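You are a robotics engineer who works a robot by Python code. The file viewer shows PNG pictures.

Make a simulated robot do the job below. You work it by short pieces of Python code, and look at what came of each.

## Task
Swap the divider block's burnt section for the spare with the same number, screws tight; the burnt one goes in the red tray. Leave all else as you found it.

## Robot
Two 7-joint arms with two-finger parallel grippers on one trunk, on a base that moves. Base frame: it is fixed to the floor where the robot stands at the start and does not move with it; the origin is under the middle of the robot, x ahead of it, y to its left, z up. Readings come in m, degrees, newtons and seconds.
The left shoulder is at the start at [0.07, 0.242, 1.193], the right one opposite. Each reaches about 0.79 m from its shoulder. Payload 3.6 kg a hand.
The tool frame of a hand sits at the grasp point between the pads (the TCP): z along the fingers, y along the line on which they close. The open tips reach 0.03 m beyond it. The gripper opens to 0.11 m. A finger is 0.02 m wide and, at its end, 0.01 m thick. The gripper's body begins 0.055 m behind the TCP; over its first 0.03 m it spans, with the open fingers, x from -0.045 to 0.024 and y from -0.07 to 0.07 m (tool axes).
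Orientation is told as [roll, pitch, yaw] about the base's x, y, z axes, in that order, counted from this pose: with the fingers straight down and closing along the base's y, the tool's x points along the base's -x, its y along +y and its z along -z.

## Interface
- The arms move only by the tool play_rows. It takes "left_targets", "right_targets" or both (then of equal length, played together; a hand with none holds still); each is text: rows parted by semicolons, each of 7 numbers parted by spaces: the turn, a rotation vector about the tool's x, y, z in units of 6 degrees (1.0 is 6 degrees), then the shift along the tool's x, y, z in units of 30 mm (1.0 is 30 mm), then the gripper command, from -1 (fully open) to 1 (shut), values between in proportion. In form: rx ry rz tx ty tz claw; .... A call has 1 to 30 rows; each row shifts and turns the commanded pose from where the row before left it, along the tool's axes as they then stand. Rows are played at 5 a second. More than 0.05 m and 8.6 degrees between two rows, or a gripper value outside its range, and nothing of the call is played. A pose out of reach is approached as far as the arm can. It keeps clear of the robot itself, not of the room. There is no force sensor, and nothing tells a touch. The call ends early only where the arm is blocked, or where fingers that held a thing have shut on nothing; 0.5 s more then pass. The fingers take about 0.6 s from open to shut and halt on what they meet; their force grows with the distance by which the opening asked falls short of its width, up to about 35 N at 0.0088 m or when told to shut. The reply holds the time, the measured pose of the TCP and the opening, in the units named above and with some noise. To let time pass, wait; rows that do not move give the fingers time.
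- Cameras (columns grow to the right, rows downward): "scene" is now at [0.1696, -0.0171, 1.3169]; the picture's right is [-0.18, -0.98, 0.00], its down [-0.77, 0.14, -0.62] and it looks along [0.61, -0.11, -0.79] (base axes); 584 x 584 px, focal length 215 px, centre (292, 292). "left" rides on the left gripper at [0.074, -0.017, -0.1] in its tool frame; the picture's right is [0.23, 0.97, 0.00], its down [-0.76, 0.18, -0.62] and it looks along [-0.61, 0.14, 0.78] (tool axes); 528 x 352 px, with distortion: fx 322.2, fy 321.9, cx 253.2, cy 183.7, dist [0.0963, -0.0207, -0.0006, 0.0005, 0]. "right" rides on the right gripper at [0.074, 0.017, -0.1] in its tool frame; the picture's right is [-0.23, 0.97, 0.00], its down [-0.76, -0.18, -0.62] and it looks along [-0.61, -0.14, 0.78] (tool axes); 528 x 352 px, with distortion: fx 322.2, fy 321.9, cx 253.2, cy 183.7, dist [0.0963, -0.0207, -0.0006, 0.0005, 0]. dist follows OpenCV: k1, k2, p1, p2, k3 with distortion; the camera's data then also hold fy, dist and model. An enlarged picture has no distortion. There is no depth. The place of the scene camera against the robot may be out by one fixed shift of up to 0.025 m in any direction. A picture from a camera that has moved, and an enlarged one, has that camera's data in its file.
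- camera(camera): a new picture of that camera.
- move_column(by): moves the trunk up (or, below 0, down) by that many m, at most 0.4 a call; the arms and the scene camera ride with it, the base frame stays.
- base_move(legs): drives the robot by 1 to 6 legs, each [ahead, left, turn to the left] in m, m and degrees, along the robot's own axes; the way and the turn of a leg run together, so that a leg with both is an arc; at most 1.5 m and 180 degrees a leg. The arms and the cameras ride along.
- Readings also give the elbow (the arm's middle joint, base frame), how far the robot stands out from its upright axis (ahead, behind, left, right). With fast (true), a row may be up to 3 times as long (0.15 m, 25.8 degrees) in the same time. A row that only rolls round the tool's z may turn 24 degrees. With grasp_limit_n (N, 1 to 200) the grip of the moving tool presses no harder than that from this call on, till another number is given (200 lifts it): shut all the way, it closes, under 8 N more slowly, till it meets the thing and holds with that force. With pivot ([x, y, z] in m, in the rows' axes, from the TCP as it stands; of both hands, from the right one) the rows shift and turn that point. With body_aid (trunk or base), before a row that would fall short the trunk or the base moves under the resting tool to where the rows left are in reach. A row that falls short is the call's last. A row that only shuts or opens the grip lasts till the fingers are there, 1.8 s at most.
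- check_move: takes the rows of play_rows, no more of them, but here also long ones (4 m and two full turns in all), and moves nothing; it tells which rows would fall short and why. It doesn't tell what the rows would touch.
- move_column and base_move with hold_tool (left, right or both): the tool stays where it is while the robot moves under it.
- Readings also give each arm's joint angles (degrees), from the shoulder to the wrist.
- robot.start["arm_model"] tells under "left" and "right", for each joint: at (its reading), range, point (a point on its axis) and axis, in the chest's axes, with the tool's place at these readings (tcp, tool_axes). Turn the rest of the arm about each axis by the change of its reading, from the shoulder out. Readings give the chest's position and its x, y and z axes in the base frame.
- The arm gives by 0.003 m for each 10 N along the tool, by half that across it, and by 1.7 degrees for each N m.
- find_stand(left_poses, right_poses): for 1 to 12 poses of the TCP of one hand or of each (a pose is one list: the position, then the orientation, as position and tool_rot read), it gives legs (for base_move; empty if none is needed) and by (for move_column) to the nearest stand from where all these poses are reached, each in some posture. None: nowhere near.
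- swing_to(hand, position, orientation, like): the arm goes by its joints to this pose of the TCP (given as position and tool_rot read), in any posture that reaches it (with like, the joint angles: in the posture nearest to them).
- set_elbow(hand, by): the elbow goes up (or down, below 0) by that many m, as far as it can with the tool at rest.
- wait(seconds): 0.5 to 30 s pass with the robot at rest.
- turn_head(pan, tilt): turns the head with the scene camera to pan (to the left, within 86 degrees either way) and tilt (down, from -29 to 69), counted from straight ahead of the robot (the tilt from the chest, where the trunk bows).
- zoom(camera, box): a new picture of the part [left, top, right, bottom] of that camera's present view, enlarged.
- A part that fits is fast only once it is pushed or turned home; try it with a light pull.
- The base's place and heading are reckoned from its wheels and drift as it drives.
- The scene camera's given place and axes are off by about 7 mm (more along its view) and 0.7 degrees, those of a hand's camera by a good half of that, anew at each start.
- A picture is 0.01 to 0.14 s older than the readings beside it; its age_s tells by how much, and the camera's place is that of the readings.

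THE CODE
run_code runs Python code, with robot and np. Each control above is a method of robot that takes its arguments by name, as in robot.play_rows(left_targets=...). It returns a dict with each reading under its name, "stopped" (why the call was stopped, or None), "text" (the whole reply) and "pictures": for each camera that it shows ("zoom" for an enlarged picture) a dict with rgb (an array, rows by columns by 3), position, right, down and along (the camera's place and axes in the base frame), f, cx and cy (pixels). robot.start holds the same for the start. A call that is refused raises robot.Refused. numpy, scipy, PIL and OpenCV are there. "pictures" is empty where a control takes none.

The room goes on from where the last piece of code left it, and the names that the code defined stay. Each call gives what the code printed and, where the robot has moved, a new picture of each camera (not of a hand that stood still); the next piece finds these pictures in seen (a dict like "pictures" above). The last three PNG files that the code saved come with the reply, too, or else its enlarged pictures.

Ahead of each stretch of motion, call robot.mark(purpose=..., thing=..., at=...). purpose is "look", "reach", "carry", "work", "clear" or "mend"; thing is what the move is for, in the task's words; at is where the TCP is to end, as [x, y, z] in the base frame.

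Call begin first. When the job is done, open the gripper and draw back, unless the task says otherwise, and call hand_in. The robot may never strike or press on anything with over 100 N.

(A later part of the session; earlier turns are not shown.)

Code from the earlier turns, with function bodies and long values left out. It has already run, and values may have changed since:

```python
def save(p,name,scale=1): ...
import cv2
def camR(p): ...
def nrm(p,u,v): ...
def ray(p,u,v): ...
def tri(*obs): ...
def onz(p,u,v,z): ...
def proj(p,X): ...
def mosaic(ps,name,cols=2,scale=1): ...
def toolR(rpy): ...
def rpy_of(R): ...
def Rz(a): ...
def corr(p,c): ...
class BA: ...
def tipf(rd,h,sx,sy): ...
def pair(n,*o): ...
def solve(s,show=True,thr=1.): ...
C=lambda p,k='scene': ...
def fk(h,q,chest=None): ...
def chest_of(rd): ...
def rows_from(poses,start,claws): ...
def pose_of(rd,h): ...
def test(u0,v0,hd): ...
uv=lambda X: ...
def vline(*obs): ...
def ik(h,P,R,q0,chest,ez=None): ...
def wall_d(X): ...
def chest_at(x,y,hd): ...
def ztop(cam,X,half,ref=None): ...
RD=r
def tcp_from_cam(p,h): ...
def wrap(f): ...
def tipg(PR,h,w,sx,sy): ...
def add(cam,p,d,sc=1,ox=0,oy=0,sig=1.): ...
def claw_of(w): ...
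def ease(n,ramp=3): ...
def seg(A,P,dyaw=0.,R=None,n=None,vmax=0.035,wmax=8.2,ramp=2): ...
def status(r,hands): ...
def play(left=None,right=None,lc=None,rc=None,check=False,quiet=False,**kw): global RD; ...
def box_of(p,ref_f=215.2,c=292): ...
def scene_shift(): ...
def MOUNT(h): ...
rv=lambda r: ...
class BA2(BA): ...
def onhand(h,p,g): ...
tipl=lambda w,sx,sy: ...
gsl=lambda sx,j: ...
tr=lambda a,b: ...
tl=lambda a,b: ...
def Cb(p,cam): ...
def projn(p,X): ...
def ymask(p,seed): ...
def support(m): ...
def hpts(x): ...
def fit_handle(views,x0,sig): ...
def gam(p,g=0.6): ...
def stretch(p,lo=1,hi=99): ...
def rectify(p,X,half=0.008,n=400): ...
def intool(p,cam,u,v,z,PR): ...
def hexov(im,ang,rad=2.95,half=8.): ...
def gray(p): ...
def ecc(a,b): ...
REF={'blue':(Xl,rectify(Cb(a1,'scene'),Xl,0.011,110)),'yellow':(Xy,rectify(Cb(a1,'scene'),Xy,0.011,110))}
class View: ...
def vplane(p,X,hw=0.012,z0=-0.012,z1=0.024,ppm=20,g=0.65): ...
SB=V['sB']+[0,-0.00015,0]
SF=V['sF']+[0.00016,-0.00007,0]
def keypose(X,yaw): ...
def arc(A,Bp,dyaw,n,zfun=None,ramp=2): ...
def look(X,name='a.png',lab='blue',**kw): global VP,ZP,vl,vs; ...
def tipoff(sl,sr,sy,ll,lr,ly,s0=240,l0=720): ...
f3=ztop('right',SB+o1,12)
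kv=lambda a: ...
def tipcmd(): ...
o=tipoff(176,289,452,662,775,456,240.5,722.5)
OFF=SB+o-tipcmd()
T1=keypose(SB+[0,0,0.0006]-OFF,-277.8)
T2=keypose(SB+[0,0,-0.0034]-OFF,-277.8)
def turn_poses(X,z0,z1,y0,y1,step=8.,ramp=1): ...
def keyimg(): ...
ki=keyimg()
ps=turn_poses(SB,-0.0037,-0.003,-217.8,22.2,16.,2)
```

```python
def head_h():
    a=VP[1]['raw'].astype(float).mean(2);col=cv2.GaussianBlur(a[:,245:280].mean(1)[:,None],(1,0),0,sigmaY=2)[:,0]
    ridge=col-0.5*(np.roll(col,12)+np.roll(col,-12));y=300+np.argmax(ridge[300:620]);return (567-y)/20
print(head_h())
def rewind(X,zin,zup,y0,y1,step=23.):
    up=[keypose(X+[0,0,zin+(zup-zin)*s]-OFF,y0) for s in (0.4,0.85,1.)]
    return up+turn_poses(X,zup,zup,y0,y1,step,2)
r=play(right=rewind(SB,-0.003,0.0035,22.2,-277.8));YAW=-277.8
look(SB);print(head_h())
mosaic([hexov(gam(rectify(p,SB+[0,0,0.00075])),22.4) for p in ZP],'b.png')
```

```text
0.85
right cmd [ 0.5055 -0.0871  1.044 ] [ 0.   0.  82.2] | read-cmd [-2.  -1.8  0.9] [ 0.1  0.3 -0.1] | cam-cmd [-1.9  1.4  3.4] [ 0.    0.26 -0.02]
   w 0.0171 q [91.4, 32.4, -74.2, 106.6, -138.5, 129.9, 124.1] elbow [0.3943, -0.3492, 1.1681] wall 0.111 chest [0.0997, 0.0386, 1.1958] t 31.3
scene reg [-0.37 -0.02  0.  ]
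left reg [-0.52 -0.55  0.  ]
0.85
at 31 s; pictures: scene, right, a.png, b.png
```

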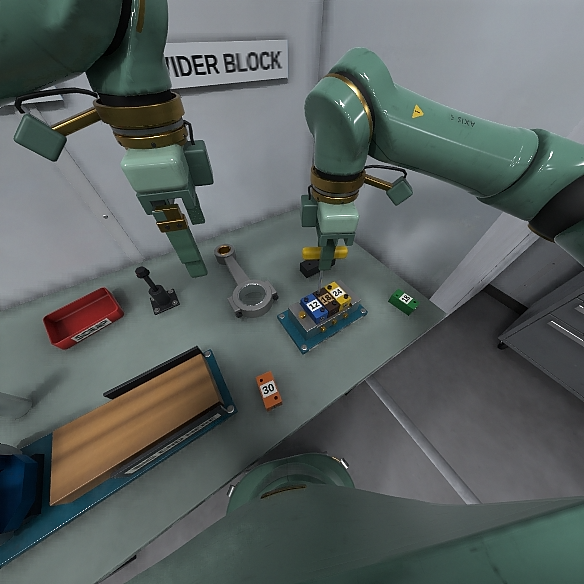

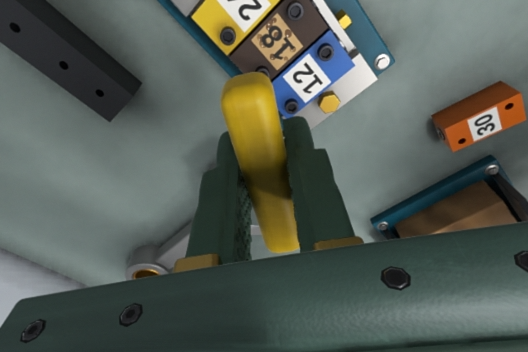

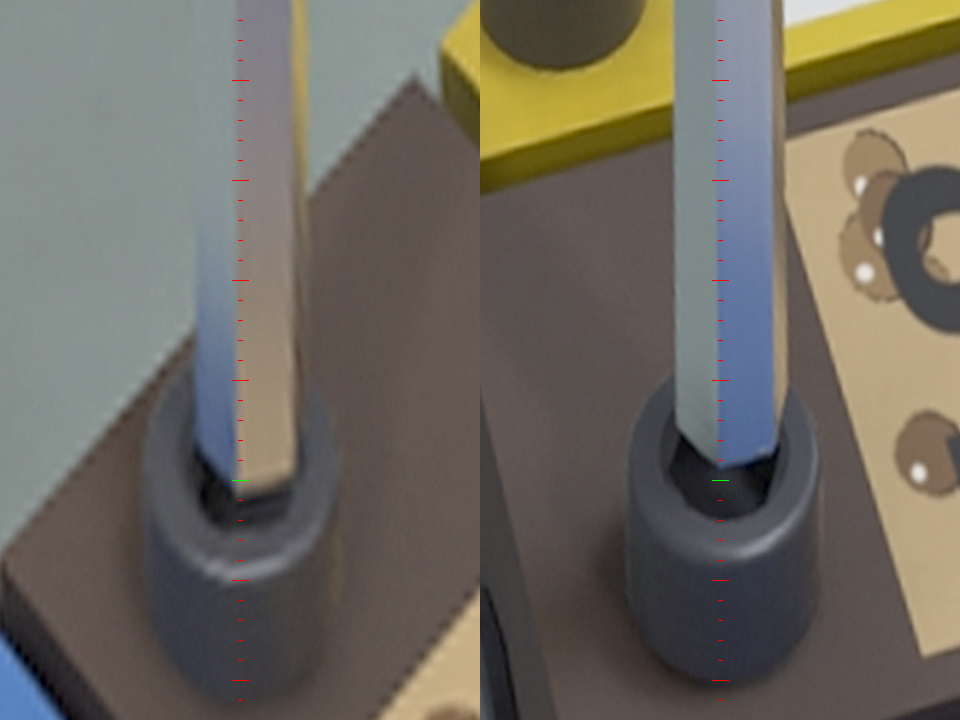

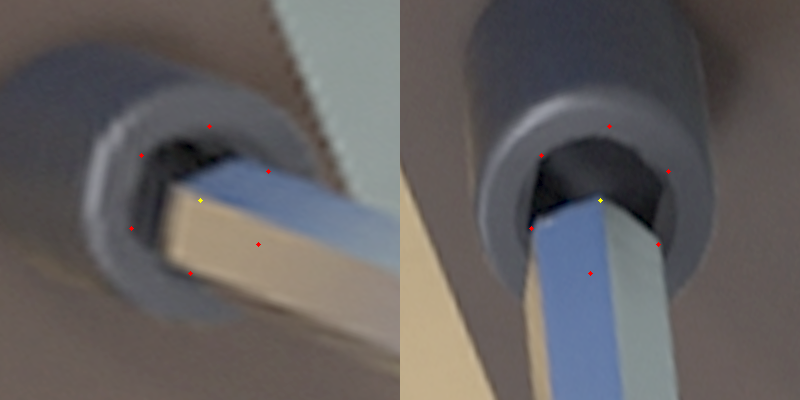

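```python
def key_xy(yaw,zlo=9,zhi=22):
    a=[]
    for v in VP:
        im=v['raw'].astype(np.float32)[int(480-zhi*20):int(480-zlo*20)]
        im=cv2.GaussianBlur(im,(0,0),1.5,sigmaY=6)
        g=np.sqrt(np.linalg.norm(np.gradient(im,axis=1),axis=2)).mean(0)
        n=v['n'][:2];dv=np.array([-n[1],n[0]])
        pts=2.84*np.array([[np.cos(t),np.sin(t)] for t in np.radians(yaw+60*np.arange(6))]);s=pts@n;dep=pts@dv
        e=[s[i] for i in range(6) if dep[i]<0 or i in (s.argmin(),s.argmax())]
        c=np.arange(-4,4,0.025);sc_=[sum(np.interp(240+20*(x+k)-.5,np.arange(len(g)),g) for k in e) for x in c]
        a.append(c[np.argmax(sc_)])
    a=np.array(a)-BIAS
    return np.r_[np.linalg.solve(np.array([v['n'][:2] for v in VP]),a),0]/1000
BIAS=np.array([0.03,0.1])
o=key_xy(YAW);print(o*1000)
def recentre(X,o,extra=(0.00012,0.00028)):
    global OFF
    OFF=np.r_[(X+o-tipcmd())[:2]+extra,OFF[2]]
def stroke(X,h,y0,y1,dh,step=20.,depth=0.0037):
    z=(tipcmd()+OFF-X)[2]
    ins=[keypose(X+[0,0,zz]-OFF,y0) for zz in ((z+h+0.0004)/2,h+0.0004,h-0.001,h-0.0026,h-depth)]
    return ins+turn_poses(X,h-depth,h-depth+dh,y0,y1,step,2)
assert np.linalg.norm(o*1000-[-0.43,-0.47,0])<0.2
recentre(SB,o);print(OFF*1000)
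r=play(right=stroke(SB,0.0008,-278.5,22.2,0.00083));YAW=22.2
look(SB);print(head_h())
```

```text
[-0.3482 -0.5287  0.    ]
[-0.6931 -0.6045  1.8313]
right cmd [ 0.5049 -0.0876  1.0384] [ 0.   0.  22.2] | read-cmd [-2.2 -0.6  2.1] [-0.  -0.2  0.3] | cam-cmd [-0.6 -0.1  2.4] [ 0.   -0.31  0.23]
   w 0.0171 q [117.3, 32.5, -106.7, 107.6, -105.2, 95.1, -159.7] elbow [0.3847, -0.3482, 1.2755] wall 0.121 chest [0.1, 0.0379, 1.1938] t 36.2
scene reg [-0.32  0.03  0.  ]
left reg [-0.43 -0.47  0.  ]
1.7
at 36 s; pictures: scene, right, a.png
```

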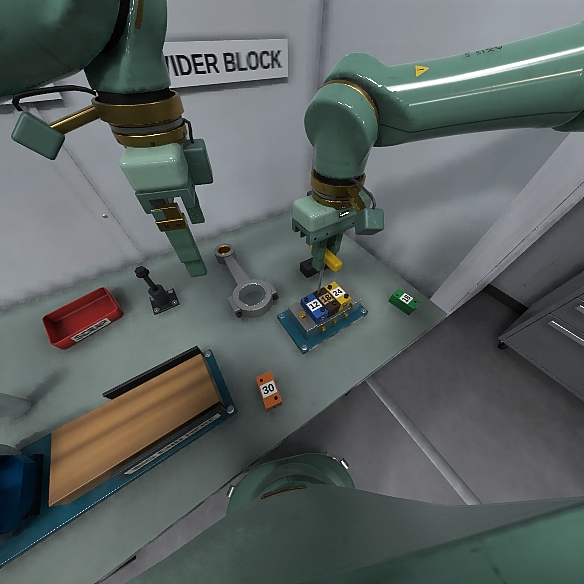

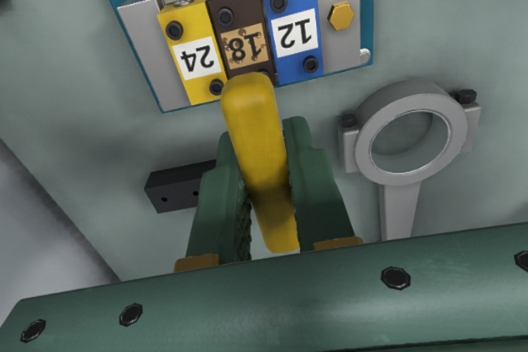

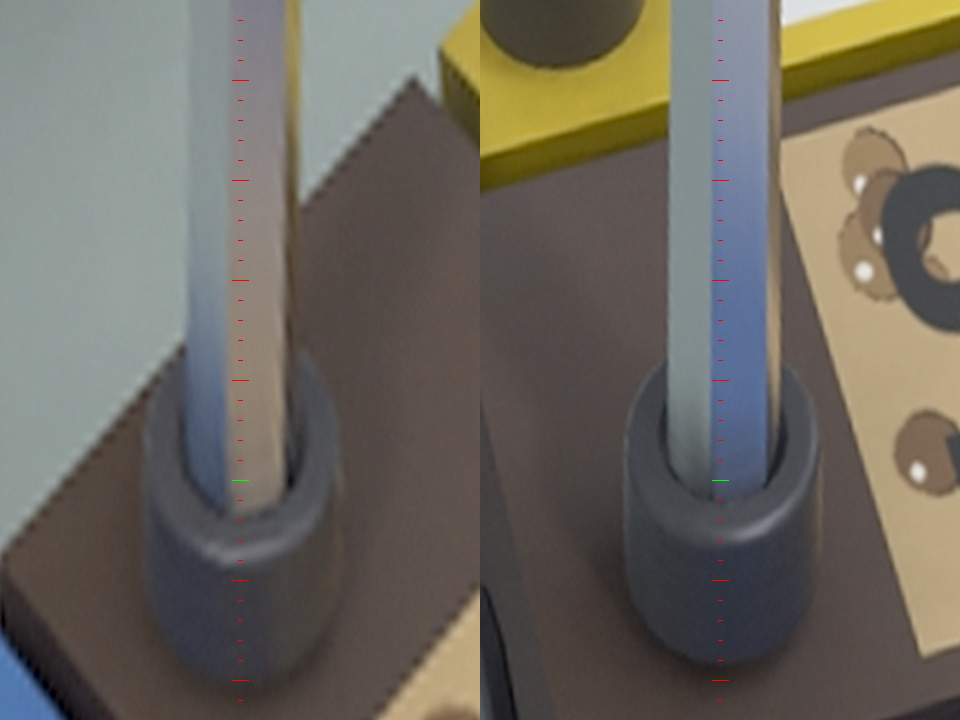

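```python
def loosen_cycle(X,h):
    global YAW
    z=(tipcmd()+OFF-X)[2]
    r=play(right=rewind(X,z,h+0.0026,22.2,-278.5),quiet=True);YAW=-278.5
    assert not r['stopped']
    look(X);o=key_xy(YAW,h*1000+9,23);h0=head_h();pre=list(VP);print('hover',(o*1000).round(2),'head',h0)
    assert np.linalg.norm(o)<0.0015 and abs(h0-h*1000)<0.35
    recentre(X,o)
    r=play(right=stroke(X,h,-278.5,22.2,0.00083),quiet=True);YAW=22.2
    assert not r['stopped']
    look(X);h1=head_h();print('after',h1,'w',r['right_grip_width'],'wall',round(wall_d(np.array(r['right_elbow'])),3),'OFF',(OFF*1000).round(2))
    mosaic(pre+VP,'a.png',4,0.75)
    return h1/1000
h=0.0017
for i in range(2):
    h1=loosen_cycle(SB,h);rise=h1-h;h=h1
    if rise<0.0007: break
```

```text
scene reg [-0.58  0.03  0.  ]
Traceback (most recent call last):
  File "code40", line 7, in loosen_cycle
    look(X);o=key_xy(YAW,h*1000+9,23);h0=head_h();pre=list(VP);print('hover',(o*1000).round(2),'head',h0)
    ~~~~^^^
  File "code31", line 17, in look
    vs,vl=View('scene',lab),View('left',lab)
                            ~~~~^^^^^^^^^^^^
  File "code30", line 14, in __init__
    sh=ecc(im,rectify(q,X,0.011,110))*0.022/109;s.d=s.d+[-sh[0],sh[1],0]
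       ~~~^^^^^^^^^^^^^^^^^^^^^^^^^^^
  File "code29", line 4, in ecc
    wm=np.eye(2,3,dtype=np.float32);cv2.findTransformECC(gray(a),gray(b),wm,cv2.MOTION_TRANSLATION,(3,200,1e-7),None,5);return wm[:,2]
                                    ~~~~~~~~~~~~~~~~~~~~^^^^^^^^^^^^^^^^^^^^^^^^^^^^^^^^^^^^^^^^^^^^^^^^^^^^^^^^^^^^^^^
cv2.error: OpenCV(4.12.0) /io/opencv/modules/video/src/ecc.cpp:589: error: (-7:Iterations do not converge) The algorithm stopped before its convergence. The correlation is going to be minimized. Images may be uncorrelated or non-overlapped in function 'findTransformECC'
at 40 s; pictures: scene, right, 221_zoom.png, 223_zoom.png
```

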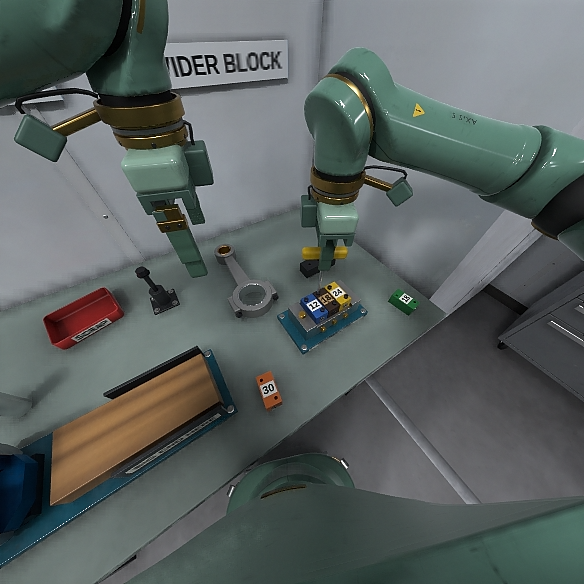

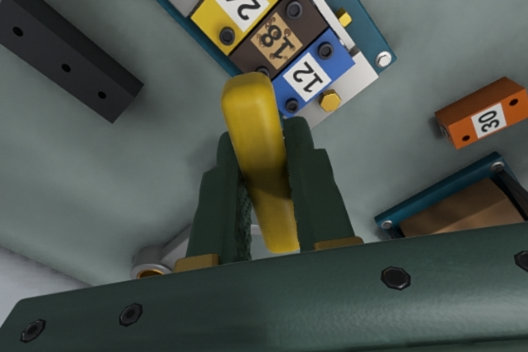

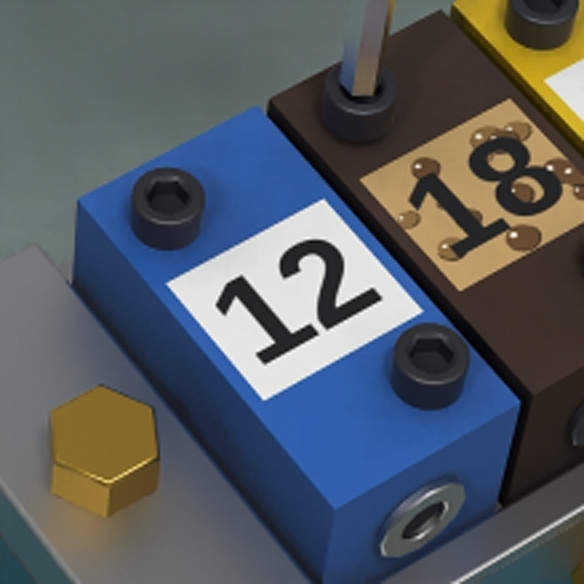

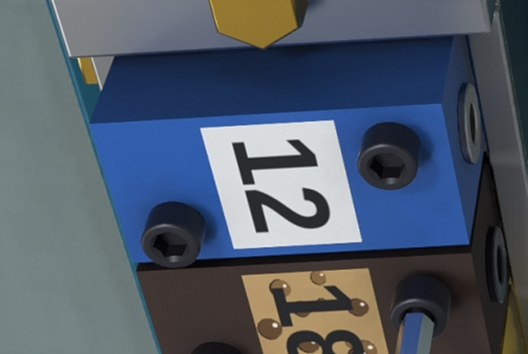

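```python
def vinit(s,cam,lab='blue',show=True):
    s.cam=cam;s.ref=robot.camera(camera=cam)['pictures'][cam];s.d=np.zeros(3)
    if lab:
        X,im=REF[lab];p=s.zoom(X,0.03);px=0.022/109
        big=rectify(p,X,px*169/2,170)
        m=cv2.matchTemplate(gray(big),gray(im),cv2.TM_CCOEFF_NORMED);_,mx,_,loc=cv2.minMaxLoc(m)
        s.d=np.array([-(loc[0]-30)*px,(loc[1]-30)*px,0]);s.score=mx
        for i in range(2):
            q=dict(p);q['position']=p['position']+s.d
            sh=ecc(im,rectify(q,X,0.011,110))*px;s.d=s.d+[-sh[0],sh[1],0]
        if show: print(cam,'reg',(s.d*1000).round(2),round(mx,2))
View.__init__=vinit
status(RD,('left','right'))
look(SB);o=key_xy(YAW,11,23);print(o*1000,head_h())
```

```text
left cmd [0.5  0.11 1.12] [  0.     0.   -85.01] | read-cmd [-1.3  0.9  1.7] [0.3 0.3 0.2] | cam-cmd [1.2 0.9 1.4] [0.29 0.18 0.2 ]
   w 0.1097 q [104.1, 23.2, -76.2, 99.6, 147.8, -133.1, 42.6] elbow [0.4156, 0.3759, 1.2335] wall 0.741 chest [0.0994, 0.0378, 1.1965] t 40.4
right cmd [ 0.5057 -0.0868  1.0448] [ 0.   0.  81.5] | read-cmd [-1.7  0.   0.9] [-0.  -0.1 -0.2] | cam-cmd [-2.6  0.9 -0.1] [-0.1  -0.09 -0.13]
   w 0.0171 q [92.3, 32.6, -75.3, 107.1, -137.4, 128.5, 126.1] elbow [0.3967, -0.3469, 1.1749] wall 0.110 chest [0.0994, 0.0378, 1.1965] t 40.4
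scene reg [-0.58  0.03  0.  ] 0.99
left reg [-2.86  0.06  0.  ] 0.99
[-0.0991  0.2331  0.    ] 1.75
at 40 s; pictures: a.png
```

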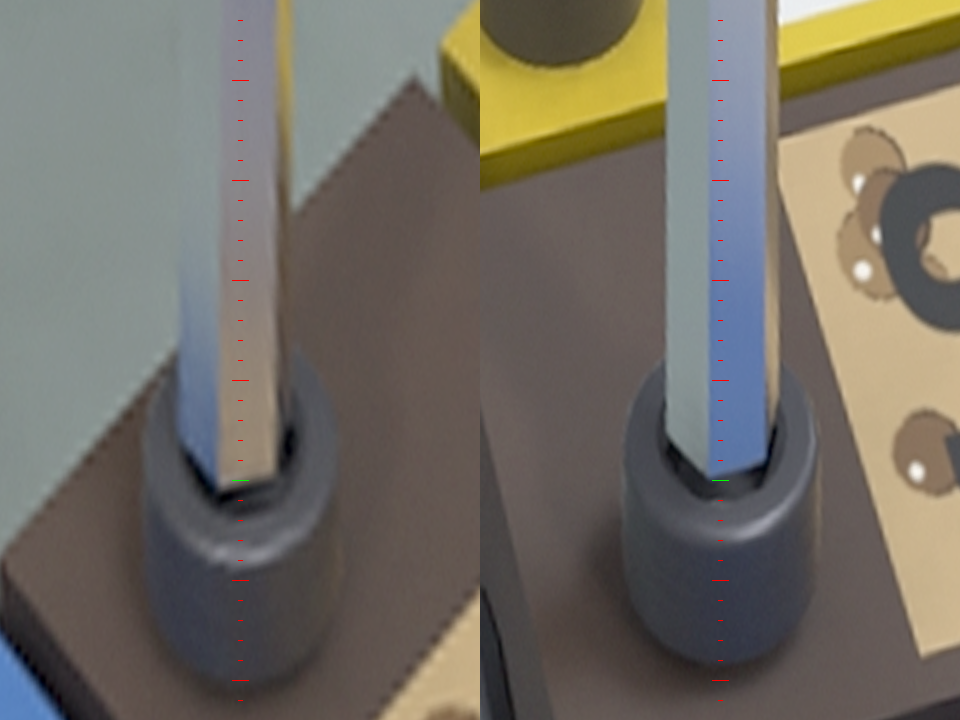

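```python
def key_z(X,o,yaw,zlo,zhi):
    zs=np.arange(zlo,zhi,0.00005);tot=np.zeros(len(zs))
    for p in ZP:
        im=cv2.GaussianBlur(gam(p)['rgb'].astype(np.float32),(0,0),1.).mean(2)
        dv=(X-p['position'])[:2];dv/=np.linalg.norm(dv)
        vt=0.00284*np.array([[np.cos(t),np.sin(t),0] for t in np.radians(yaw+60*np.arange(7))])
        pts=np.array([vt[i]*(1-s)+vt[i+1]*s for i in range(6) if (vt[i]+vt[i+1])[:2]@dv<-0.002 for s in np.linspace(.15,.85,8)])
        def smp(z):
            q=(projn(p,X+o+pts+[0,0,z])-.5).astype(np.float32);return cv2.remap(im,q[None,:,0],q[None,:,1],cv2.INTER_LINEAR).mean()
        tot+=[smp(z+0.0004)-smp(z-0.0004) for z in zs]
    return zs[np.argmax(tot)]
def measure_hover(X,h,yaw):
    global OFF
    look(X);o=key_xy(yaw,h*1000+9,23);o[2]=key_z(X,o,yaw,h,h+0.006);h0=head_h()
    print('hover',(o*1000).round(2),'head',h0)
    assert np.linalg.norm(o[:2])<0.002 and abs(h0-h*1000)<0.35 and abs(o[2]-(tipcmd()+OFF-X)[2])<0.0022
    OFF=X+o-tipcmd()
def loosen_cycle(X,h,rew=True):
    global YAW
    if rew:
        z=(tipcmd()+OFF-X)[2]
        r=play(right=rewind(X,z,h+0.003,22.2,-278.5),quiet=True);YAW=-278.5
        assert not r['stopped']
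    measure_hover(X,h,YAW);pre=list(VP)
    r=play(right=stroke(X,h,YAW,22.2,0.00083),quiet=True);YAW=22.2
    assert not r['stopped']
    look(X);h1=head_h();print('after',h1,'w',r['right_grip_width'],'wall',round(wall_d(np.array(r['right_elbow'])),3),'OFF',(OFF*1000).round(2))
    mosaic(pre+VP,'a.png',4,0.75)
    return h1/1000
h=loosen_cycle(SB,0.0017,False)
```

```text
scene reg [-0.58  0.03  0.  ] 0.99
left reg [-2.86  0.06  0.  ] 0.99
hover [-0.1   0.26  3.2 ] head 1.75
scene reg [-0.35  0.02  0.  ] 0.99
left reg [-2.66  0.22  0.  ] 0.99
after 2.65 w 0.0171 wall 0.124 OFF [-0.8  -0.34  0.73]
at 45 s; pictures: scene, right, a.png
```

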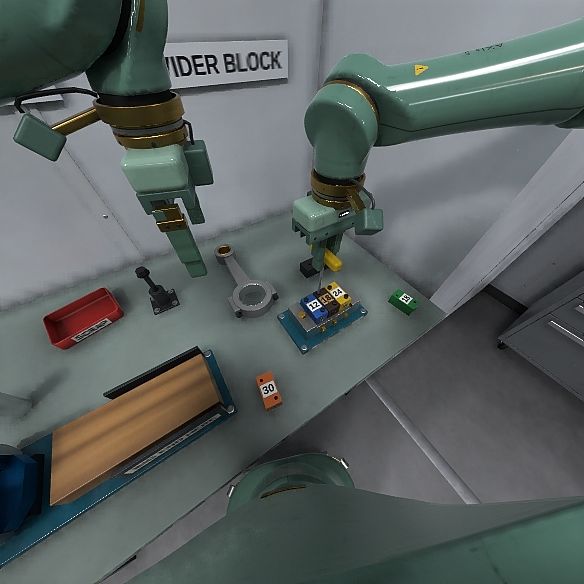

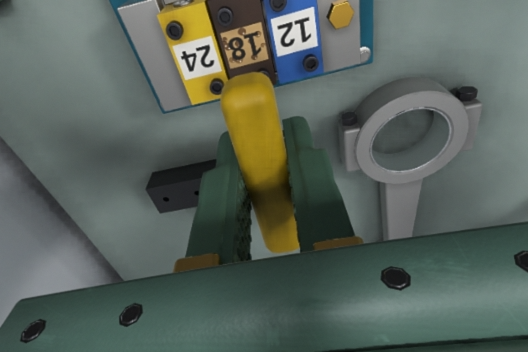

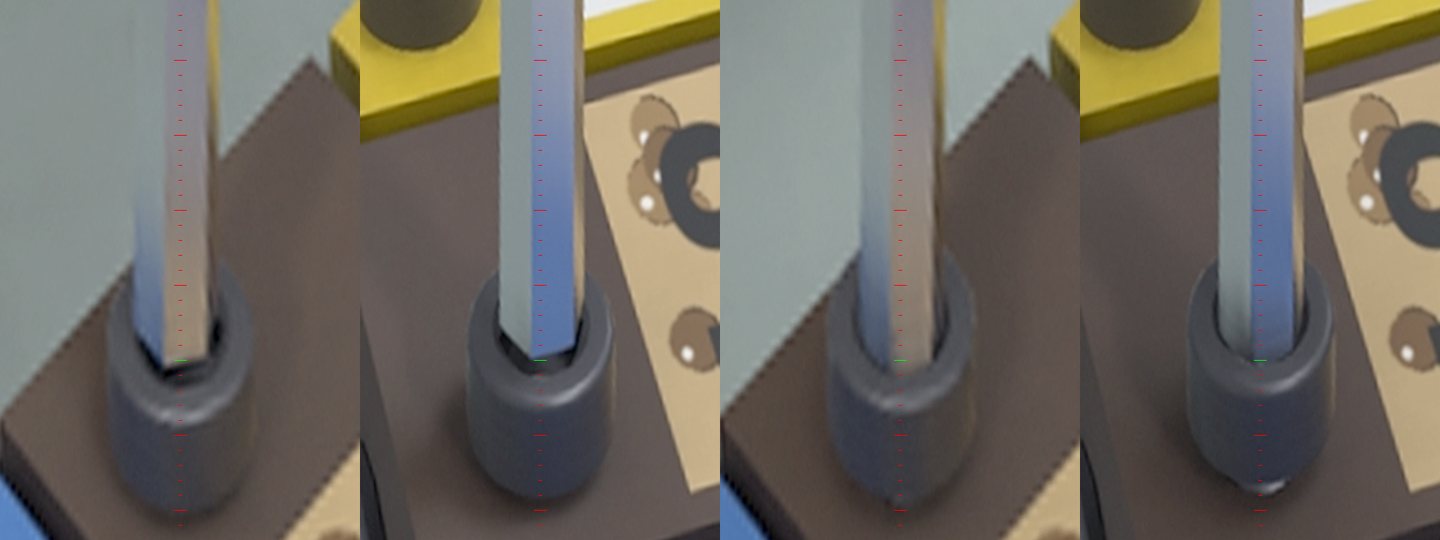

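```python
h=loosen_cycle(SB,0.00255)
```

```text
scene reg [-0.34  0.11  0.  ] 0.99
left reg [-2.67  0.12  0.  ] 0.98
hover [-0.18 -0.19  7.05] head 2.6
scene reg [-0.39  0.17  0.  ] 0.99
left reg [-2.51  0.29  0.  ] 0.98
after 3.45 w 0.0171 wall 0.123 OFF [-0.98 -0.53  2.23]
at 55 s; pictures: scene, a.png
```

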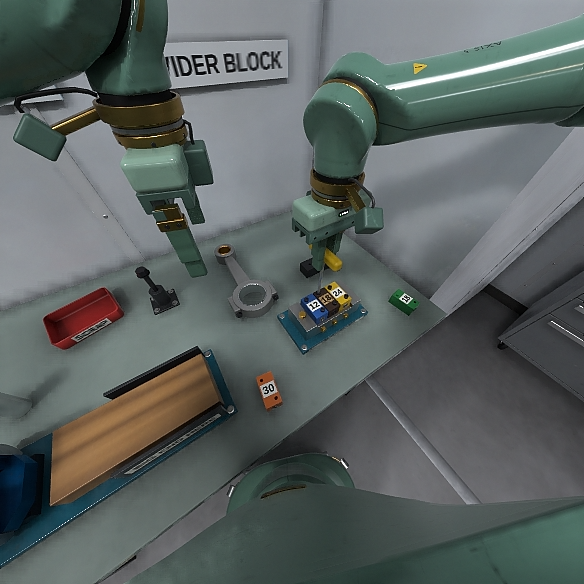

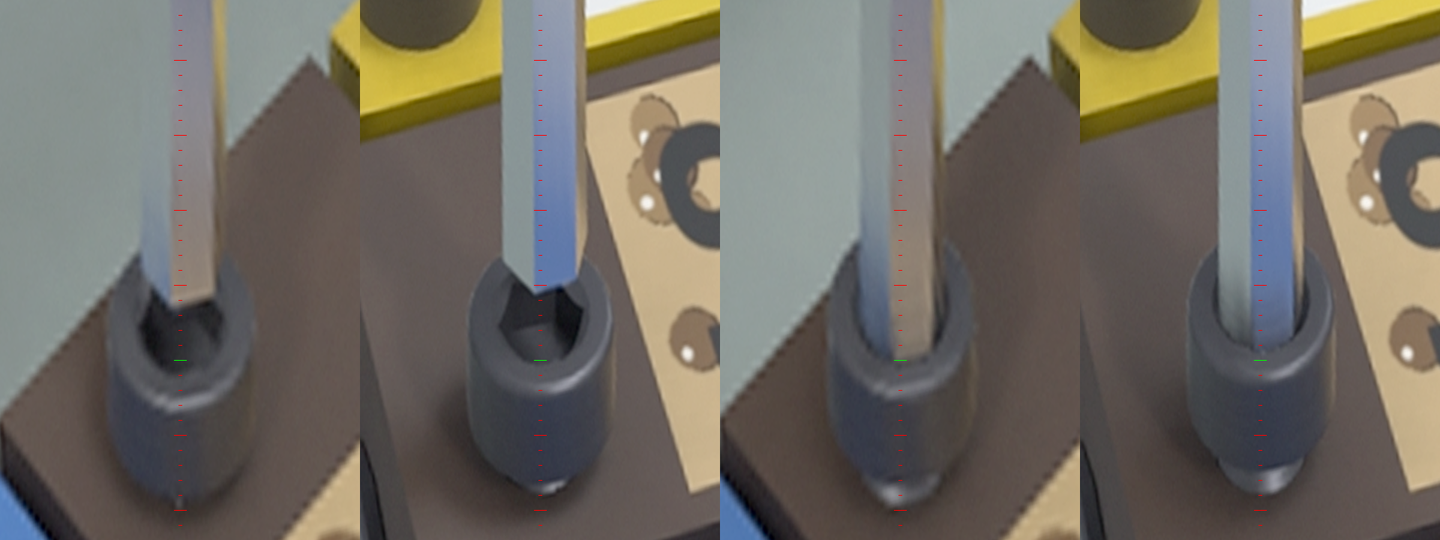

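```python
h=0.0034
for i in range(3):
    h1=loosen_cycle(SB,h)-0.00005;rise=h1-h;h=h1
    if rise<0.0007: break
print(i,h,rise)
```

```text
scene reg [-0.33  0.08  0.  ] 0.98
left reg [-2.55  0.12  0.  ] 0.99
hover [-0.67  0.16  7.  ] head 8.95
Traceback (most recent call last):
  File "code44", line 4, in <module>
    h1=loosen_cycle(SB,h)-0.00005;rise=h1-h;h=h1
       ~~~~~~~~~~~~^^^^^^
  File "code42", line 25, in loosen_cycle
    measure_hover(X,h,YAW);pre=list(VP)
    ~~~~~~~~~~~~~^^^^^^^^^
  File "code42", line 17, in measure_hover
    assert np.linalg.norm(o[:2])<0.002 and abs(h0-h*1000)<0.35 and abs(o[2]-(tipcmd()+OFF-X)[2])<0.0022
           ^^^^^^^^^^^^^^^^^^^^^^^^^^^^^^^^^^^^^^^^^^^^^^^^^^^^^^^^^^^^^^^^^^^^^^^^^^^^^^^^^^^^^^^^^^^^
AssertionError
at 59 s; pictures: scene, right, a.png
```

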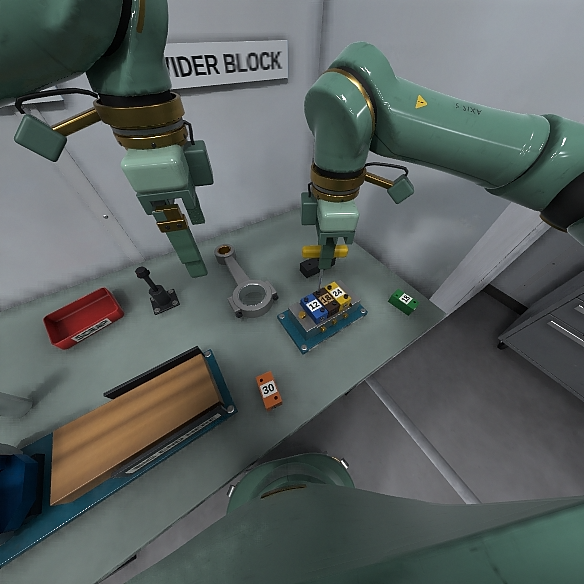

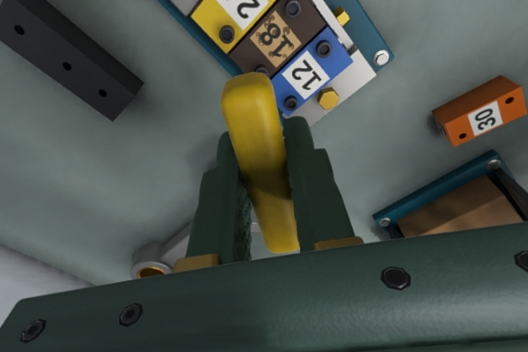

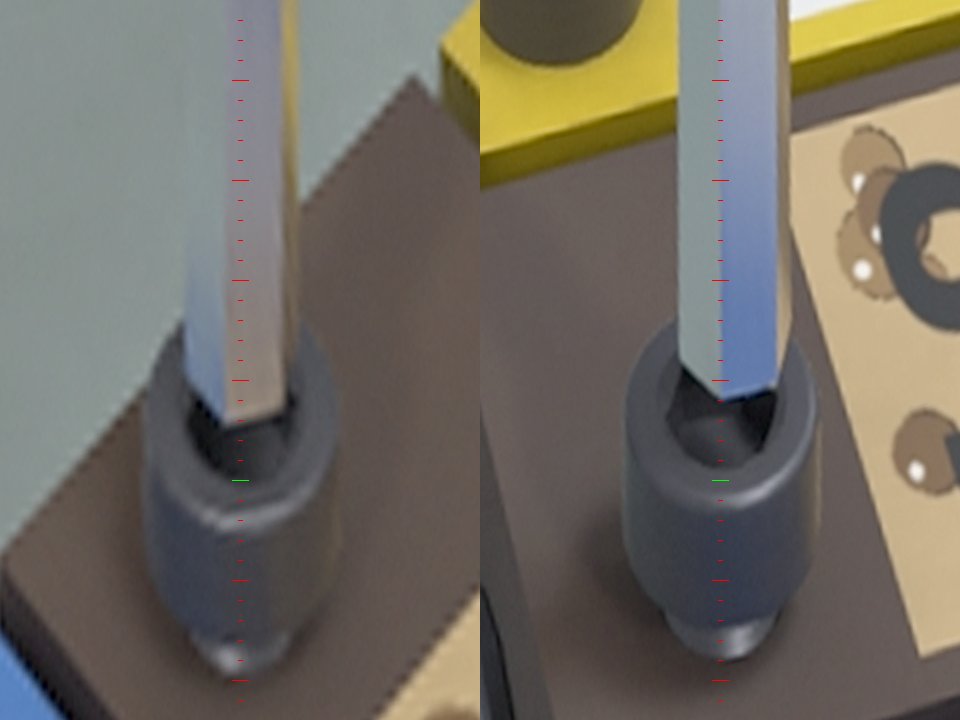

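```python
HEXP=3.4
def head_h():
    a=VP[1]['raw'].astype(float).mean(2);col=cv2.GaussianBlur(a[:,245:280].mean(1)[:,None],(1,0),0,sigmaY=2)[:,0]
    ridge=col-np.maximum(np.roll(col,12),np.roll(col,-12));y0=int(567-20*HEXP)-40;y=y0+np.argmax(ridge[y0:y0+80]);return (566-y)/20
h=0.0034
for i in range(3):
    HEXP=h*1000
    h1=loosen_cycle(SB,h,i>0);rise=h1-h;h=h1
    if rise<0.0007: break
print(i,h,rise)
```

```text
scene reg [-0.33  0.08  0.  ] 0.98
left reg [-2.55  0.12  0.  ] 0.99
hover [-0.67  0.16  7.  ] head 3.5
scene reg [-0.39  0.18  0.  ] 0.99
left reg [-2.75  0.21  0.  ] 0.99
after 4.1 w 0.0171 wall 0.124 OFF [-1.65 -0.37  2.83]
0 0.0040999999999999995 0.0006999999999999997
at 64 s; pictures: scene, right, a.png
```

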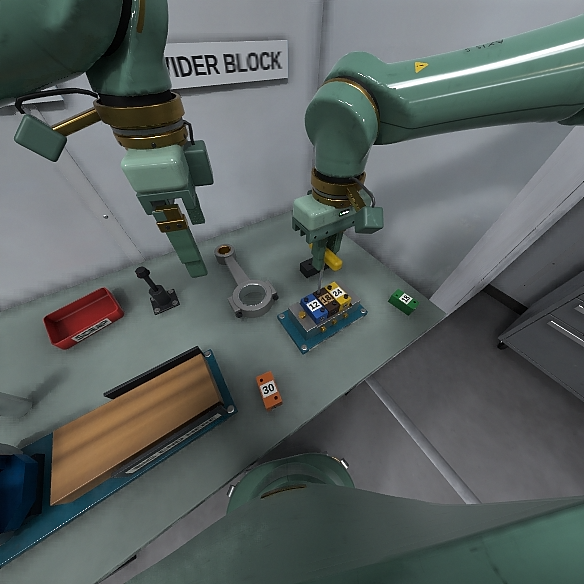

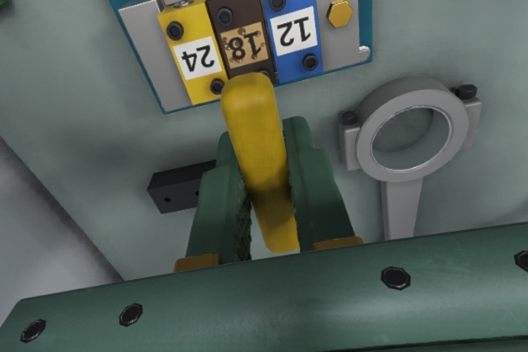

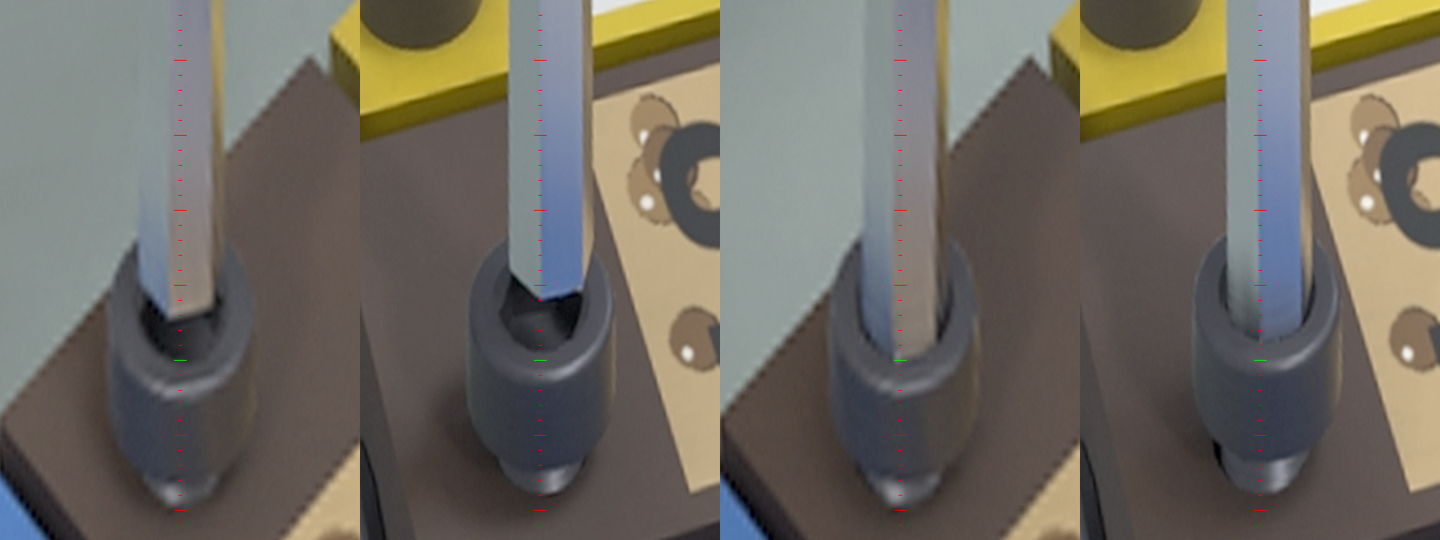

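```python
z=(tipcmd()+OFF-SB)[2]
ps=[keypose(SB+[0.0005*min(1,2*s),0,z+(0.010-z)*s]-OFF,22.2) for s in (0.2,0.5,0.85,1.)]
r=play(right=ps);HEXP=4.;look(SB);print(head_h(),key_xy(22.2,14,23)*1000)
```

```text
right cmd [ 0.5064 -0.0878  1.0495] [ 0.   0.  22.2] | read-cmd [-4.2 -1.1  2.8] [ 0.2  0.2 -0.5] | cam-cmd [-2.3  0.5  4.1] [ 0.24  0.26 -0.48]
   w 0.0171 q [119.8, 32.2, -108.1, 106.8, -102.2, 94.7, -160.2] elbow [0.3795, -0.3468, 1.2895] wall 0.126 chest [0.0991, 0.0378, 1.1969] t 64.7
scene reg [-0.37  0.11  0.  ] 0.99
left reg [-2.57  0.23  0.  ] 0.99
4.35 [-1.0593 -0.7034  0.    ]
at 65 s; pictures: scene, right, a.png
```

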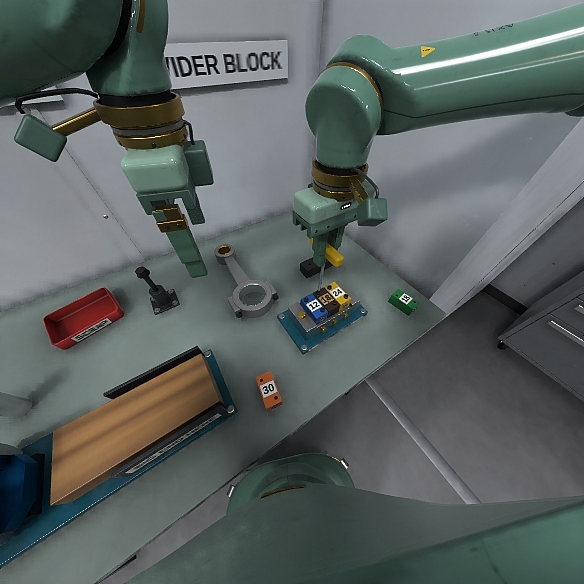

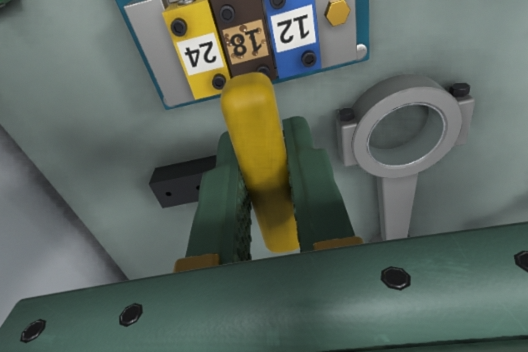

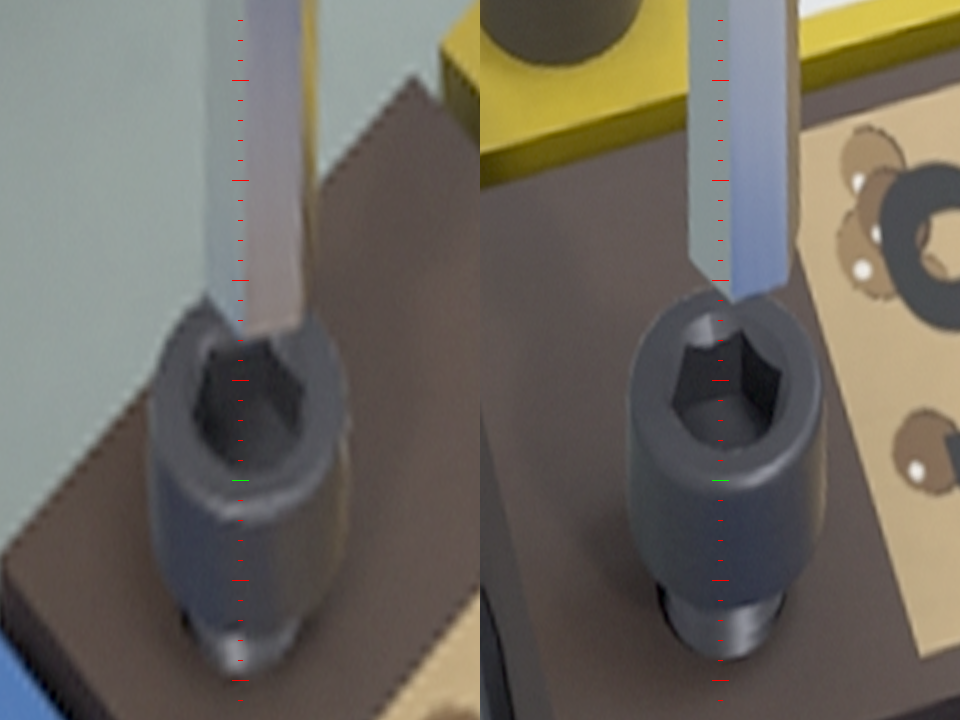

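```python
OFF=np.array([-0.0026,-0.0008,0.003])
T=keypose(SF+[0,0,0.0045]-OFF,-277.8)
robot.mark(purpose='work',thing='front screw of the burnt section',at=list(keypose(SF-[0,0,0.003],-277.6)[0]))
def keytravel(X1,y0,y1,n,zpow=3):
    X0=tipcmd()+OFF;ps=[]
    for s in ease(n,2):
        X=X0+(X1-X0)*s;X[2]=X0[2]+(X1[2]-X0[2])*s**zpow;ps.append(keypose(X-OFF,y0+(y1-y0)*s))
    return ps
ps=keytravel(SF+[0,0,0.0045],22.2,-277.8,16)
try: r=play(right=ps)
except robot.Refused as e:
    print(e);r=play(right=ps,fast=True)
YAW=-277.8;HEXP=0.
look(SF);o=key_xy(YAW);o[2]=key_z(SF,o,YAW,0,0.008);print(o*1000,head_h())
```

```text
row 2 steps farther than a row can; nothing moved
right cmd [ 0.4769 -0.1144  1.0438] [ 0.   0.  82.2] | read-cmd [-2.2  0.5  3. ] [-0.1  0.2 -0.2] | cam-cmd [-2.9  1.6  1.9] [-0.15  0.13 -0.16]
   w 0.0171 q [95.7, 39.8, -79.1, 115.7, -130.3, 123.4, 130.9] elbow [0.3766, -0.3834, 1.1859] wall 0.121 chest [0.0994, 0.0379, 1.1962] t 68.4
scene reg [-0.51  0.01  0.  ] 0.99
left reg [-2.75 -0.01  0.  ] 0.99
[0.4063 0.6377 4.5   ] 0.5
at 68 s; pictures: scene, right, a.png
```

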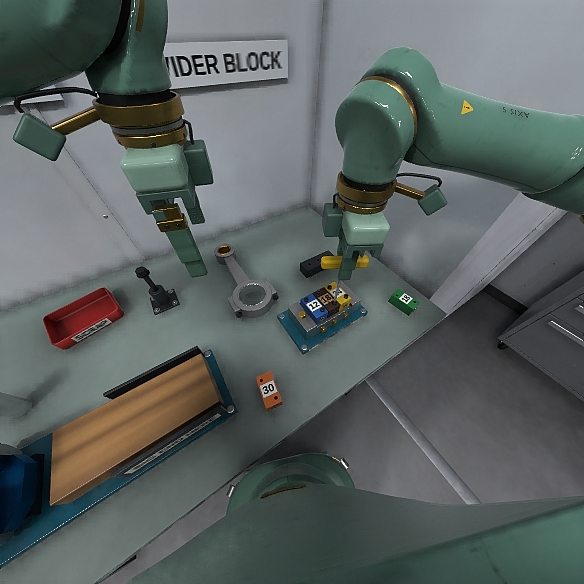

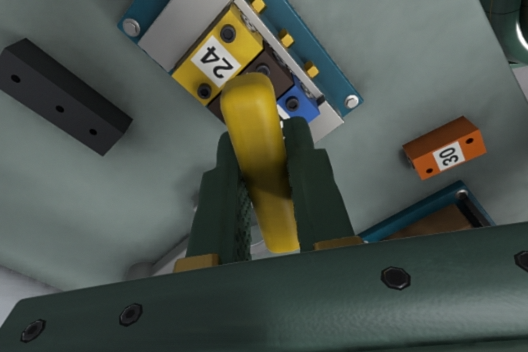

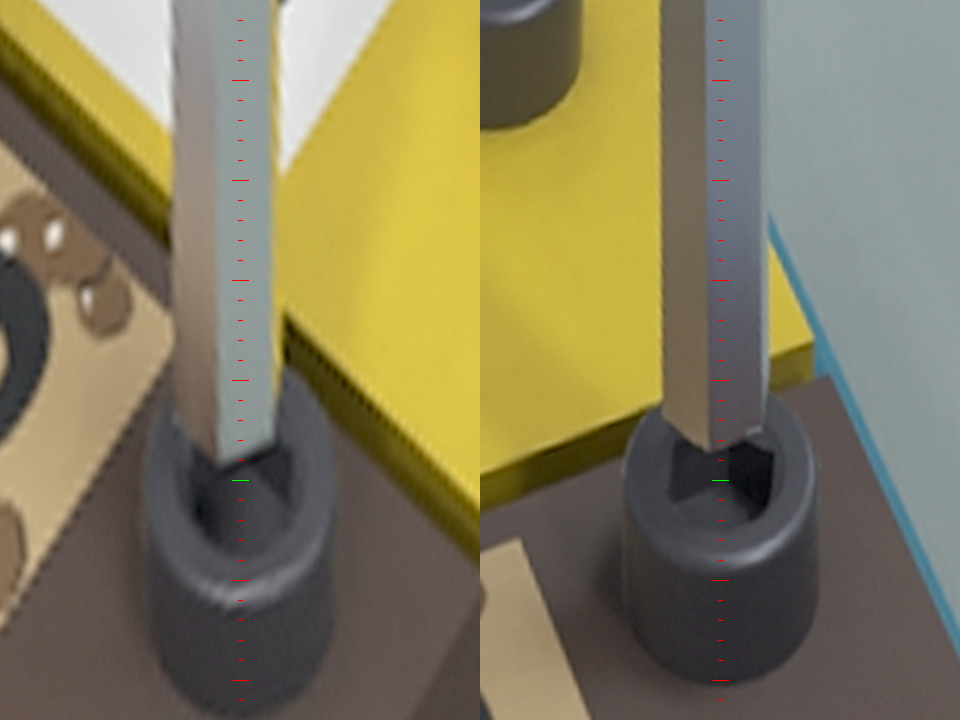

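```python
BIAS=np.array([0.,0.]);HROW=556
def head_h():
    a=VP[1]['raw'].astype(float).mean(2);col=cv2.GaussianBlur(a[:,245:280].mean(1)[:,None],(1,0),0,sigmaY=2)[:,0]
    ridge=col-np.maximum(np.roll(col,12),np.roll(col,-12));y0=int(HROW-20*HEXP)-40;y=y0+np.argmax(ridge[y0:y0+80]);return (HROW-y)/20
measure_hover(SF,0.,YAW)
ps=stroke(SF,0.,-277.6,22.2,0.00083)[:5];r=play(right=ps);YAW=-277.6
look(SF)
```

```text
scene reg [-0.51  0.01  0.  ] 0.99
left reg [-2.75 -0.01  0.  ] 0.99
hover [0.31 0.66 4.55] head 0.0
right cmd [ 0.4766 -0.115   1.0356] [ 0.   0.  82.4] | read-cmd [-2.6  0.8  1.3] [ 0.1  0.1 -0.2] | cam-cmd [-3.5  0.2  2.4] [ 0.13  0.01 -0.2 ]
   w 0.0171 q [94.6, 40.2, -79.2, 116.0, -130.8, 122.4, 131.1] elbow [0.3764, -0.3846, 1.1805] wall 0.121 chest [0.0989, 0.038, 1.1963] t 69.6
scene reg [-0.29  0.04  0.  ] 0.99
left reg [-0.32  0.9   0.  ] 0.98
at 70 s; pictures: scene, right, a.png
```

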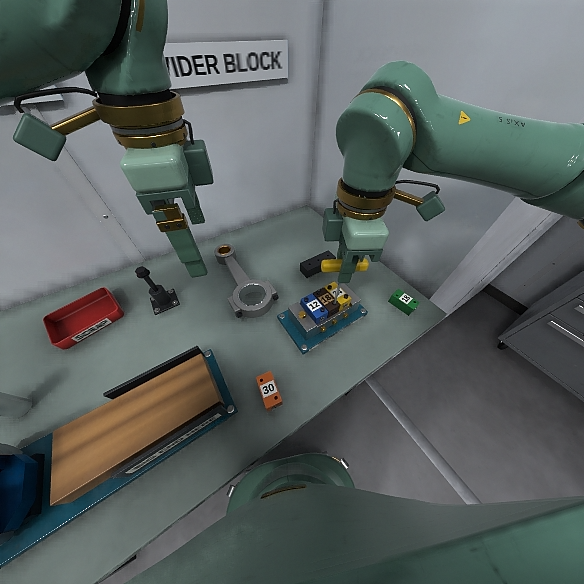

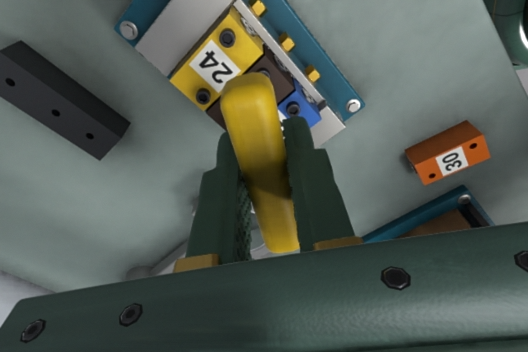

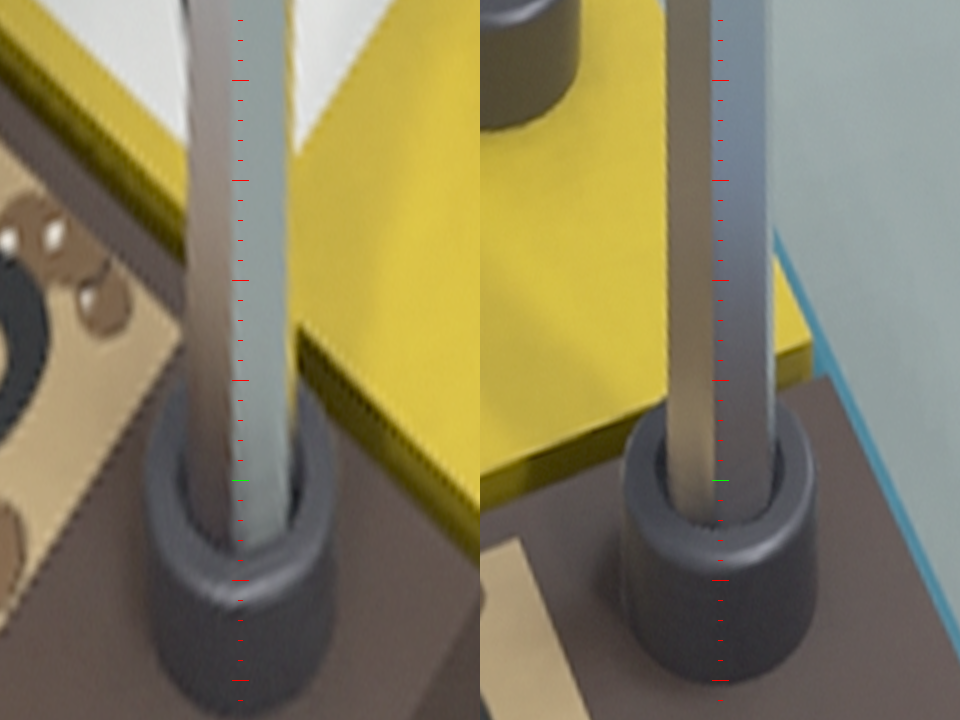

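```python
ys=-277.6+np.cumsum([3,5,6,6,6,8,10,14,18]+[20]*10+[15,8.8])
ps=[keypose(SF+[0,0,-0.0039+0.0009*(y+277.6)/300]-OFF,y) for y in ys];print(ys[-1])
r=play(right=ps);YAW=22.2
look(SF);h=head_h()/1000;print(h)
assert h>0.00065
for i in range(4):
    HEXP=h*1000
    h1=loosen_cycle(SF,h);rise=h1-h;h=h1
    if rise<0.00068: break
print(i,h,rise)
```

```text
22.19999999999999
right cmd [ 0.4758 -0.1158  1.0363] [ 0.   0.  22.2] | read-cmd [-2.7  0.3  2.9] [ 0.3  0.1 -0.2] | cam-cmd [-3.   0.2  2.5] [ 0.25  0.18 -0.17]
   w 0.0171 q [119.9, 39.0, -109.2, 116.2, -104.6, 93.3, -157.0] elbow [0.364, -0.379, 1.2812] wall 0.134 chest [0.0992, 0.0377, 1.1962] t 74.2
scene reg [-0.29  0.31  0.  ] 0.98
left reg [-0.46  1.15  0.  ] 0.99
0.00085
scene reg [-0.51  0.    0.  ] 0.99
left reg [-0.54  0.76  0.  ] 0.99
hover [ 0.14 -0.68  4.  ] head 0.9
scene reg [-0.42  0.08  0.  ] 0.99
left reg [ 0.71 -0.95  0.  ] 0.98
after 1.6 w 0.0171 wall 0.136 OFF [-2.15 -0.82  3.2 ]
scene reg [-0.41 -0.02  0.  ] 0.99
left reg [ 0.58 -1.13  0.  ] 0.99
hover [0.05 0.23 5.8 ] head 1.65
scene reg [-0.31  0.26  0.  ] 0.98
left reg [ 0.69 -0.75  0.  ] 0.98
after 2.5 w 0.0171 wall 0.133 OFF [-2.1  -0.59  4.4 ]
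scene reg [-0.4   0.05  0.  ] 0.99
left reg [ 0.57 -0.92  0.  ] 0.98
hover [-1.18 -0.34  5.95] head 2.55
scene reg [-0.35  0.04  0.  ] 0.99
left reg [-0.25 -0.66  0.  ] 0.99
after 3.35 w 0.0171 wall 0.137 OFF [-3.28 -0.94  4.85]
scene reg [-0.48 -0.04  0.  ] 0.99
left reg [-0.39 -0.84  0.  ] 0.99
hover [0.41 0.66 6.45] head 3.4
scene reg [-0.63 -0.14  0.  ] 0.99
left reg [-0.23 -1.09  0.  ] 0.99
after 4.5 w 0.0171 wall 0.139 OFF [-2.87 -0.28  4.95]
3 0.0045 0.0011499999999999995
at 111 s; pictures: scene, right, a.png
```

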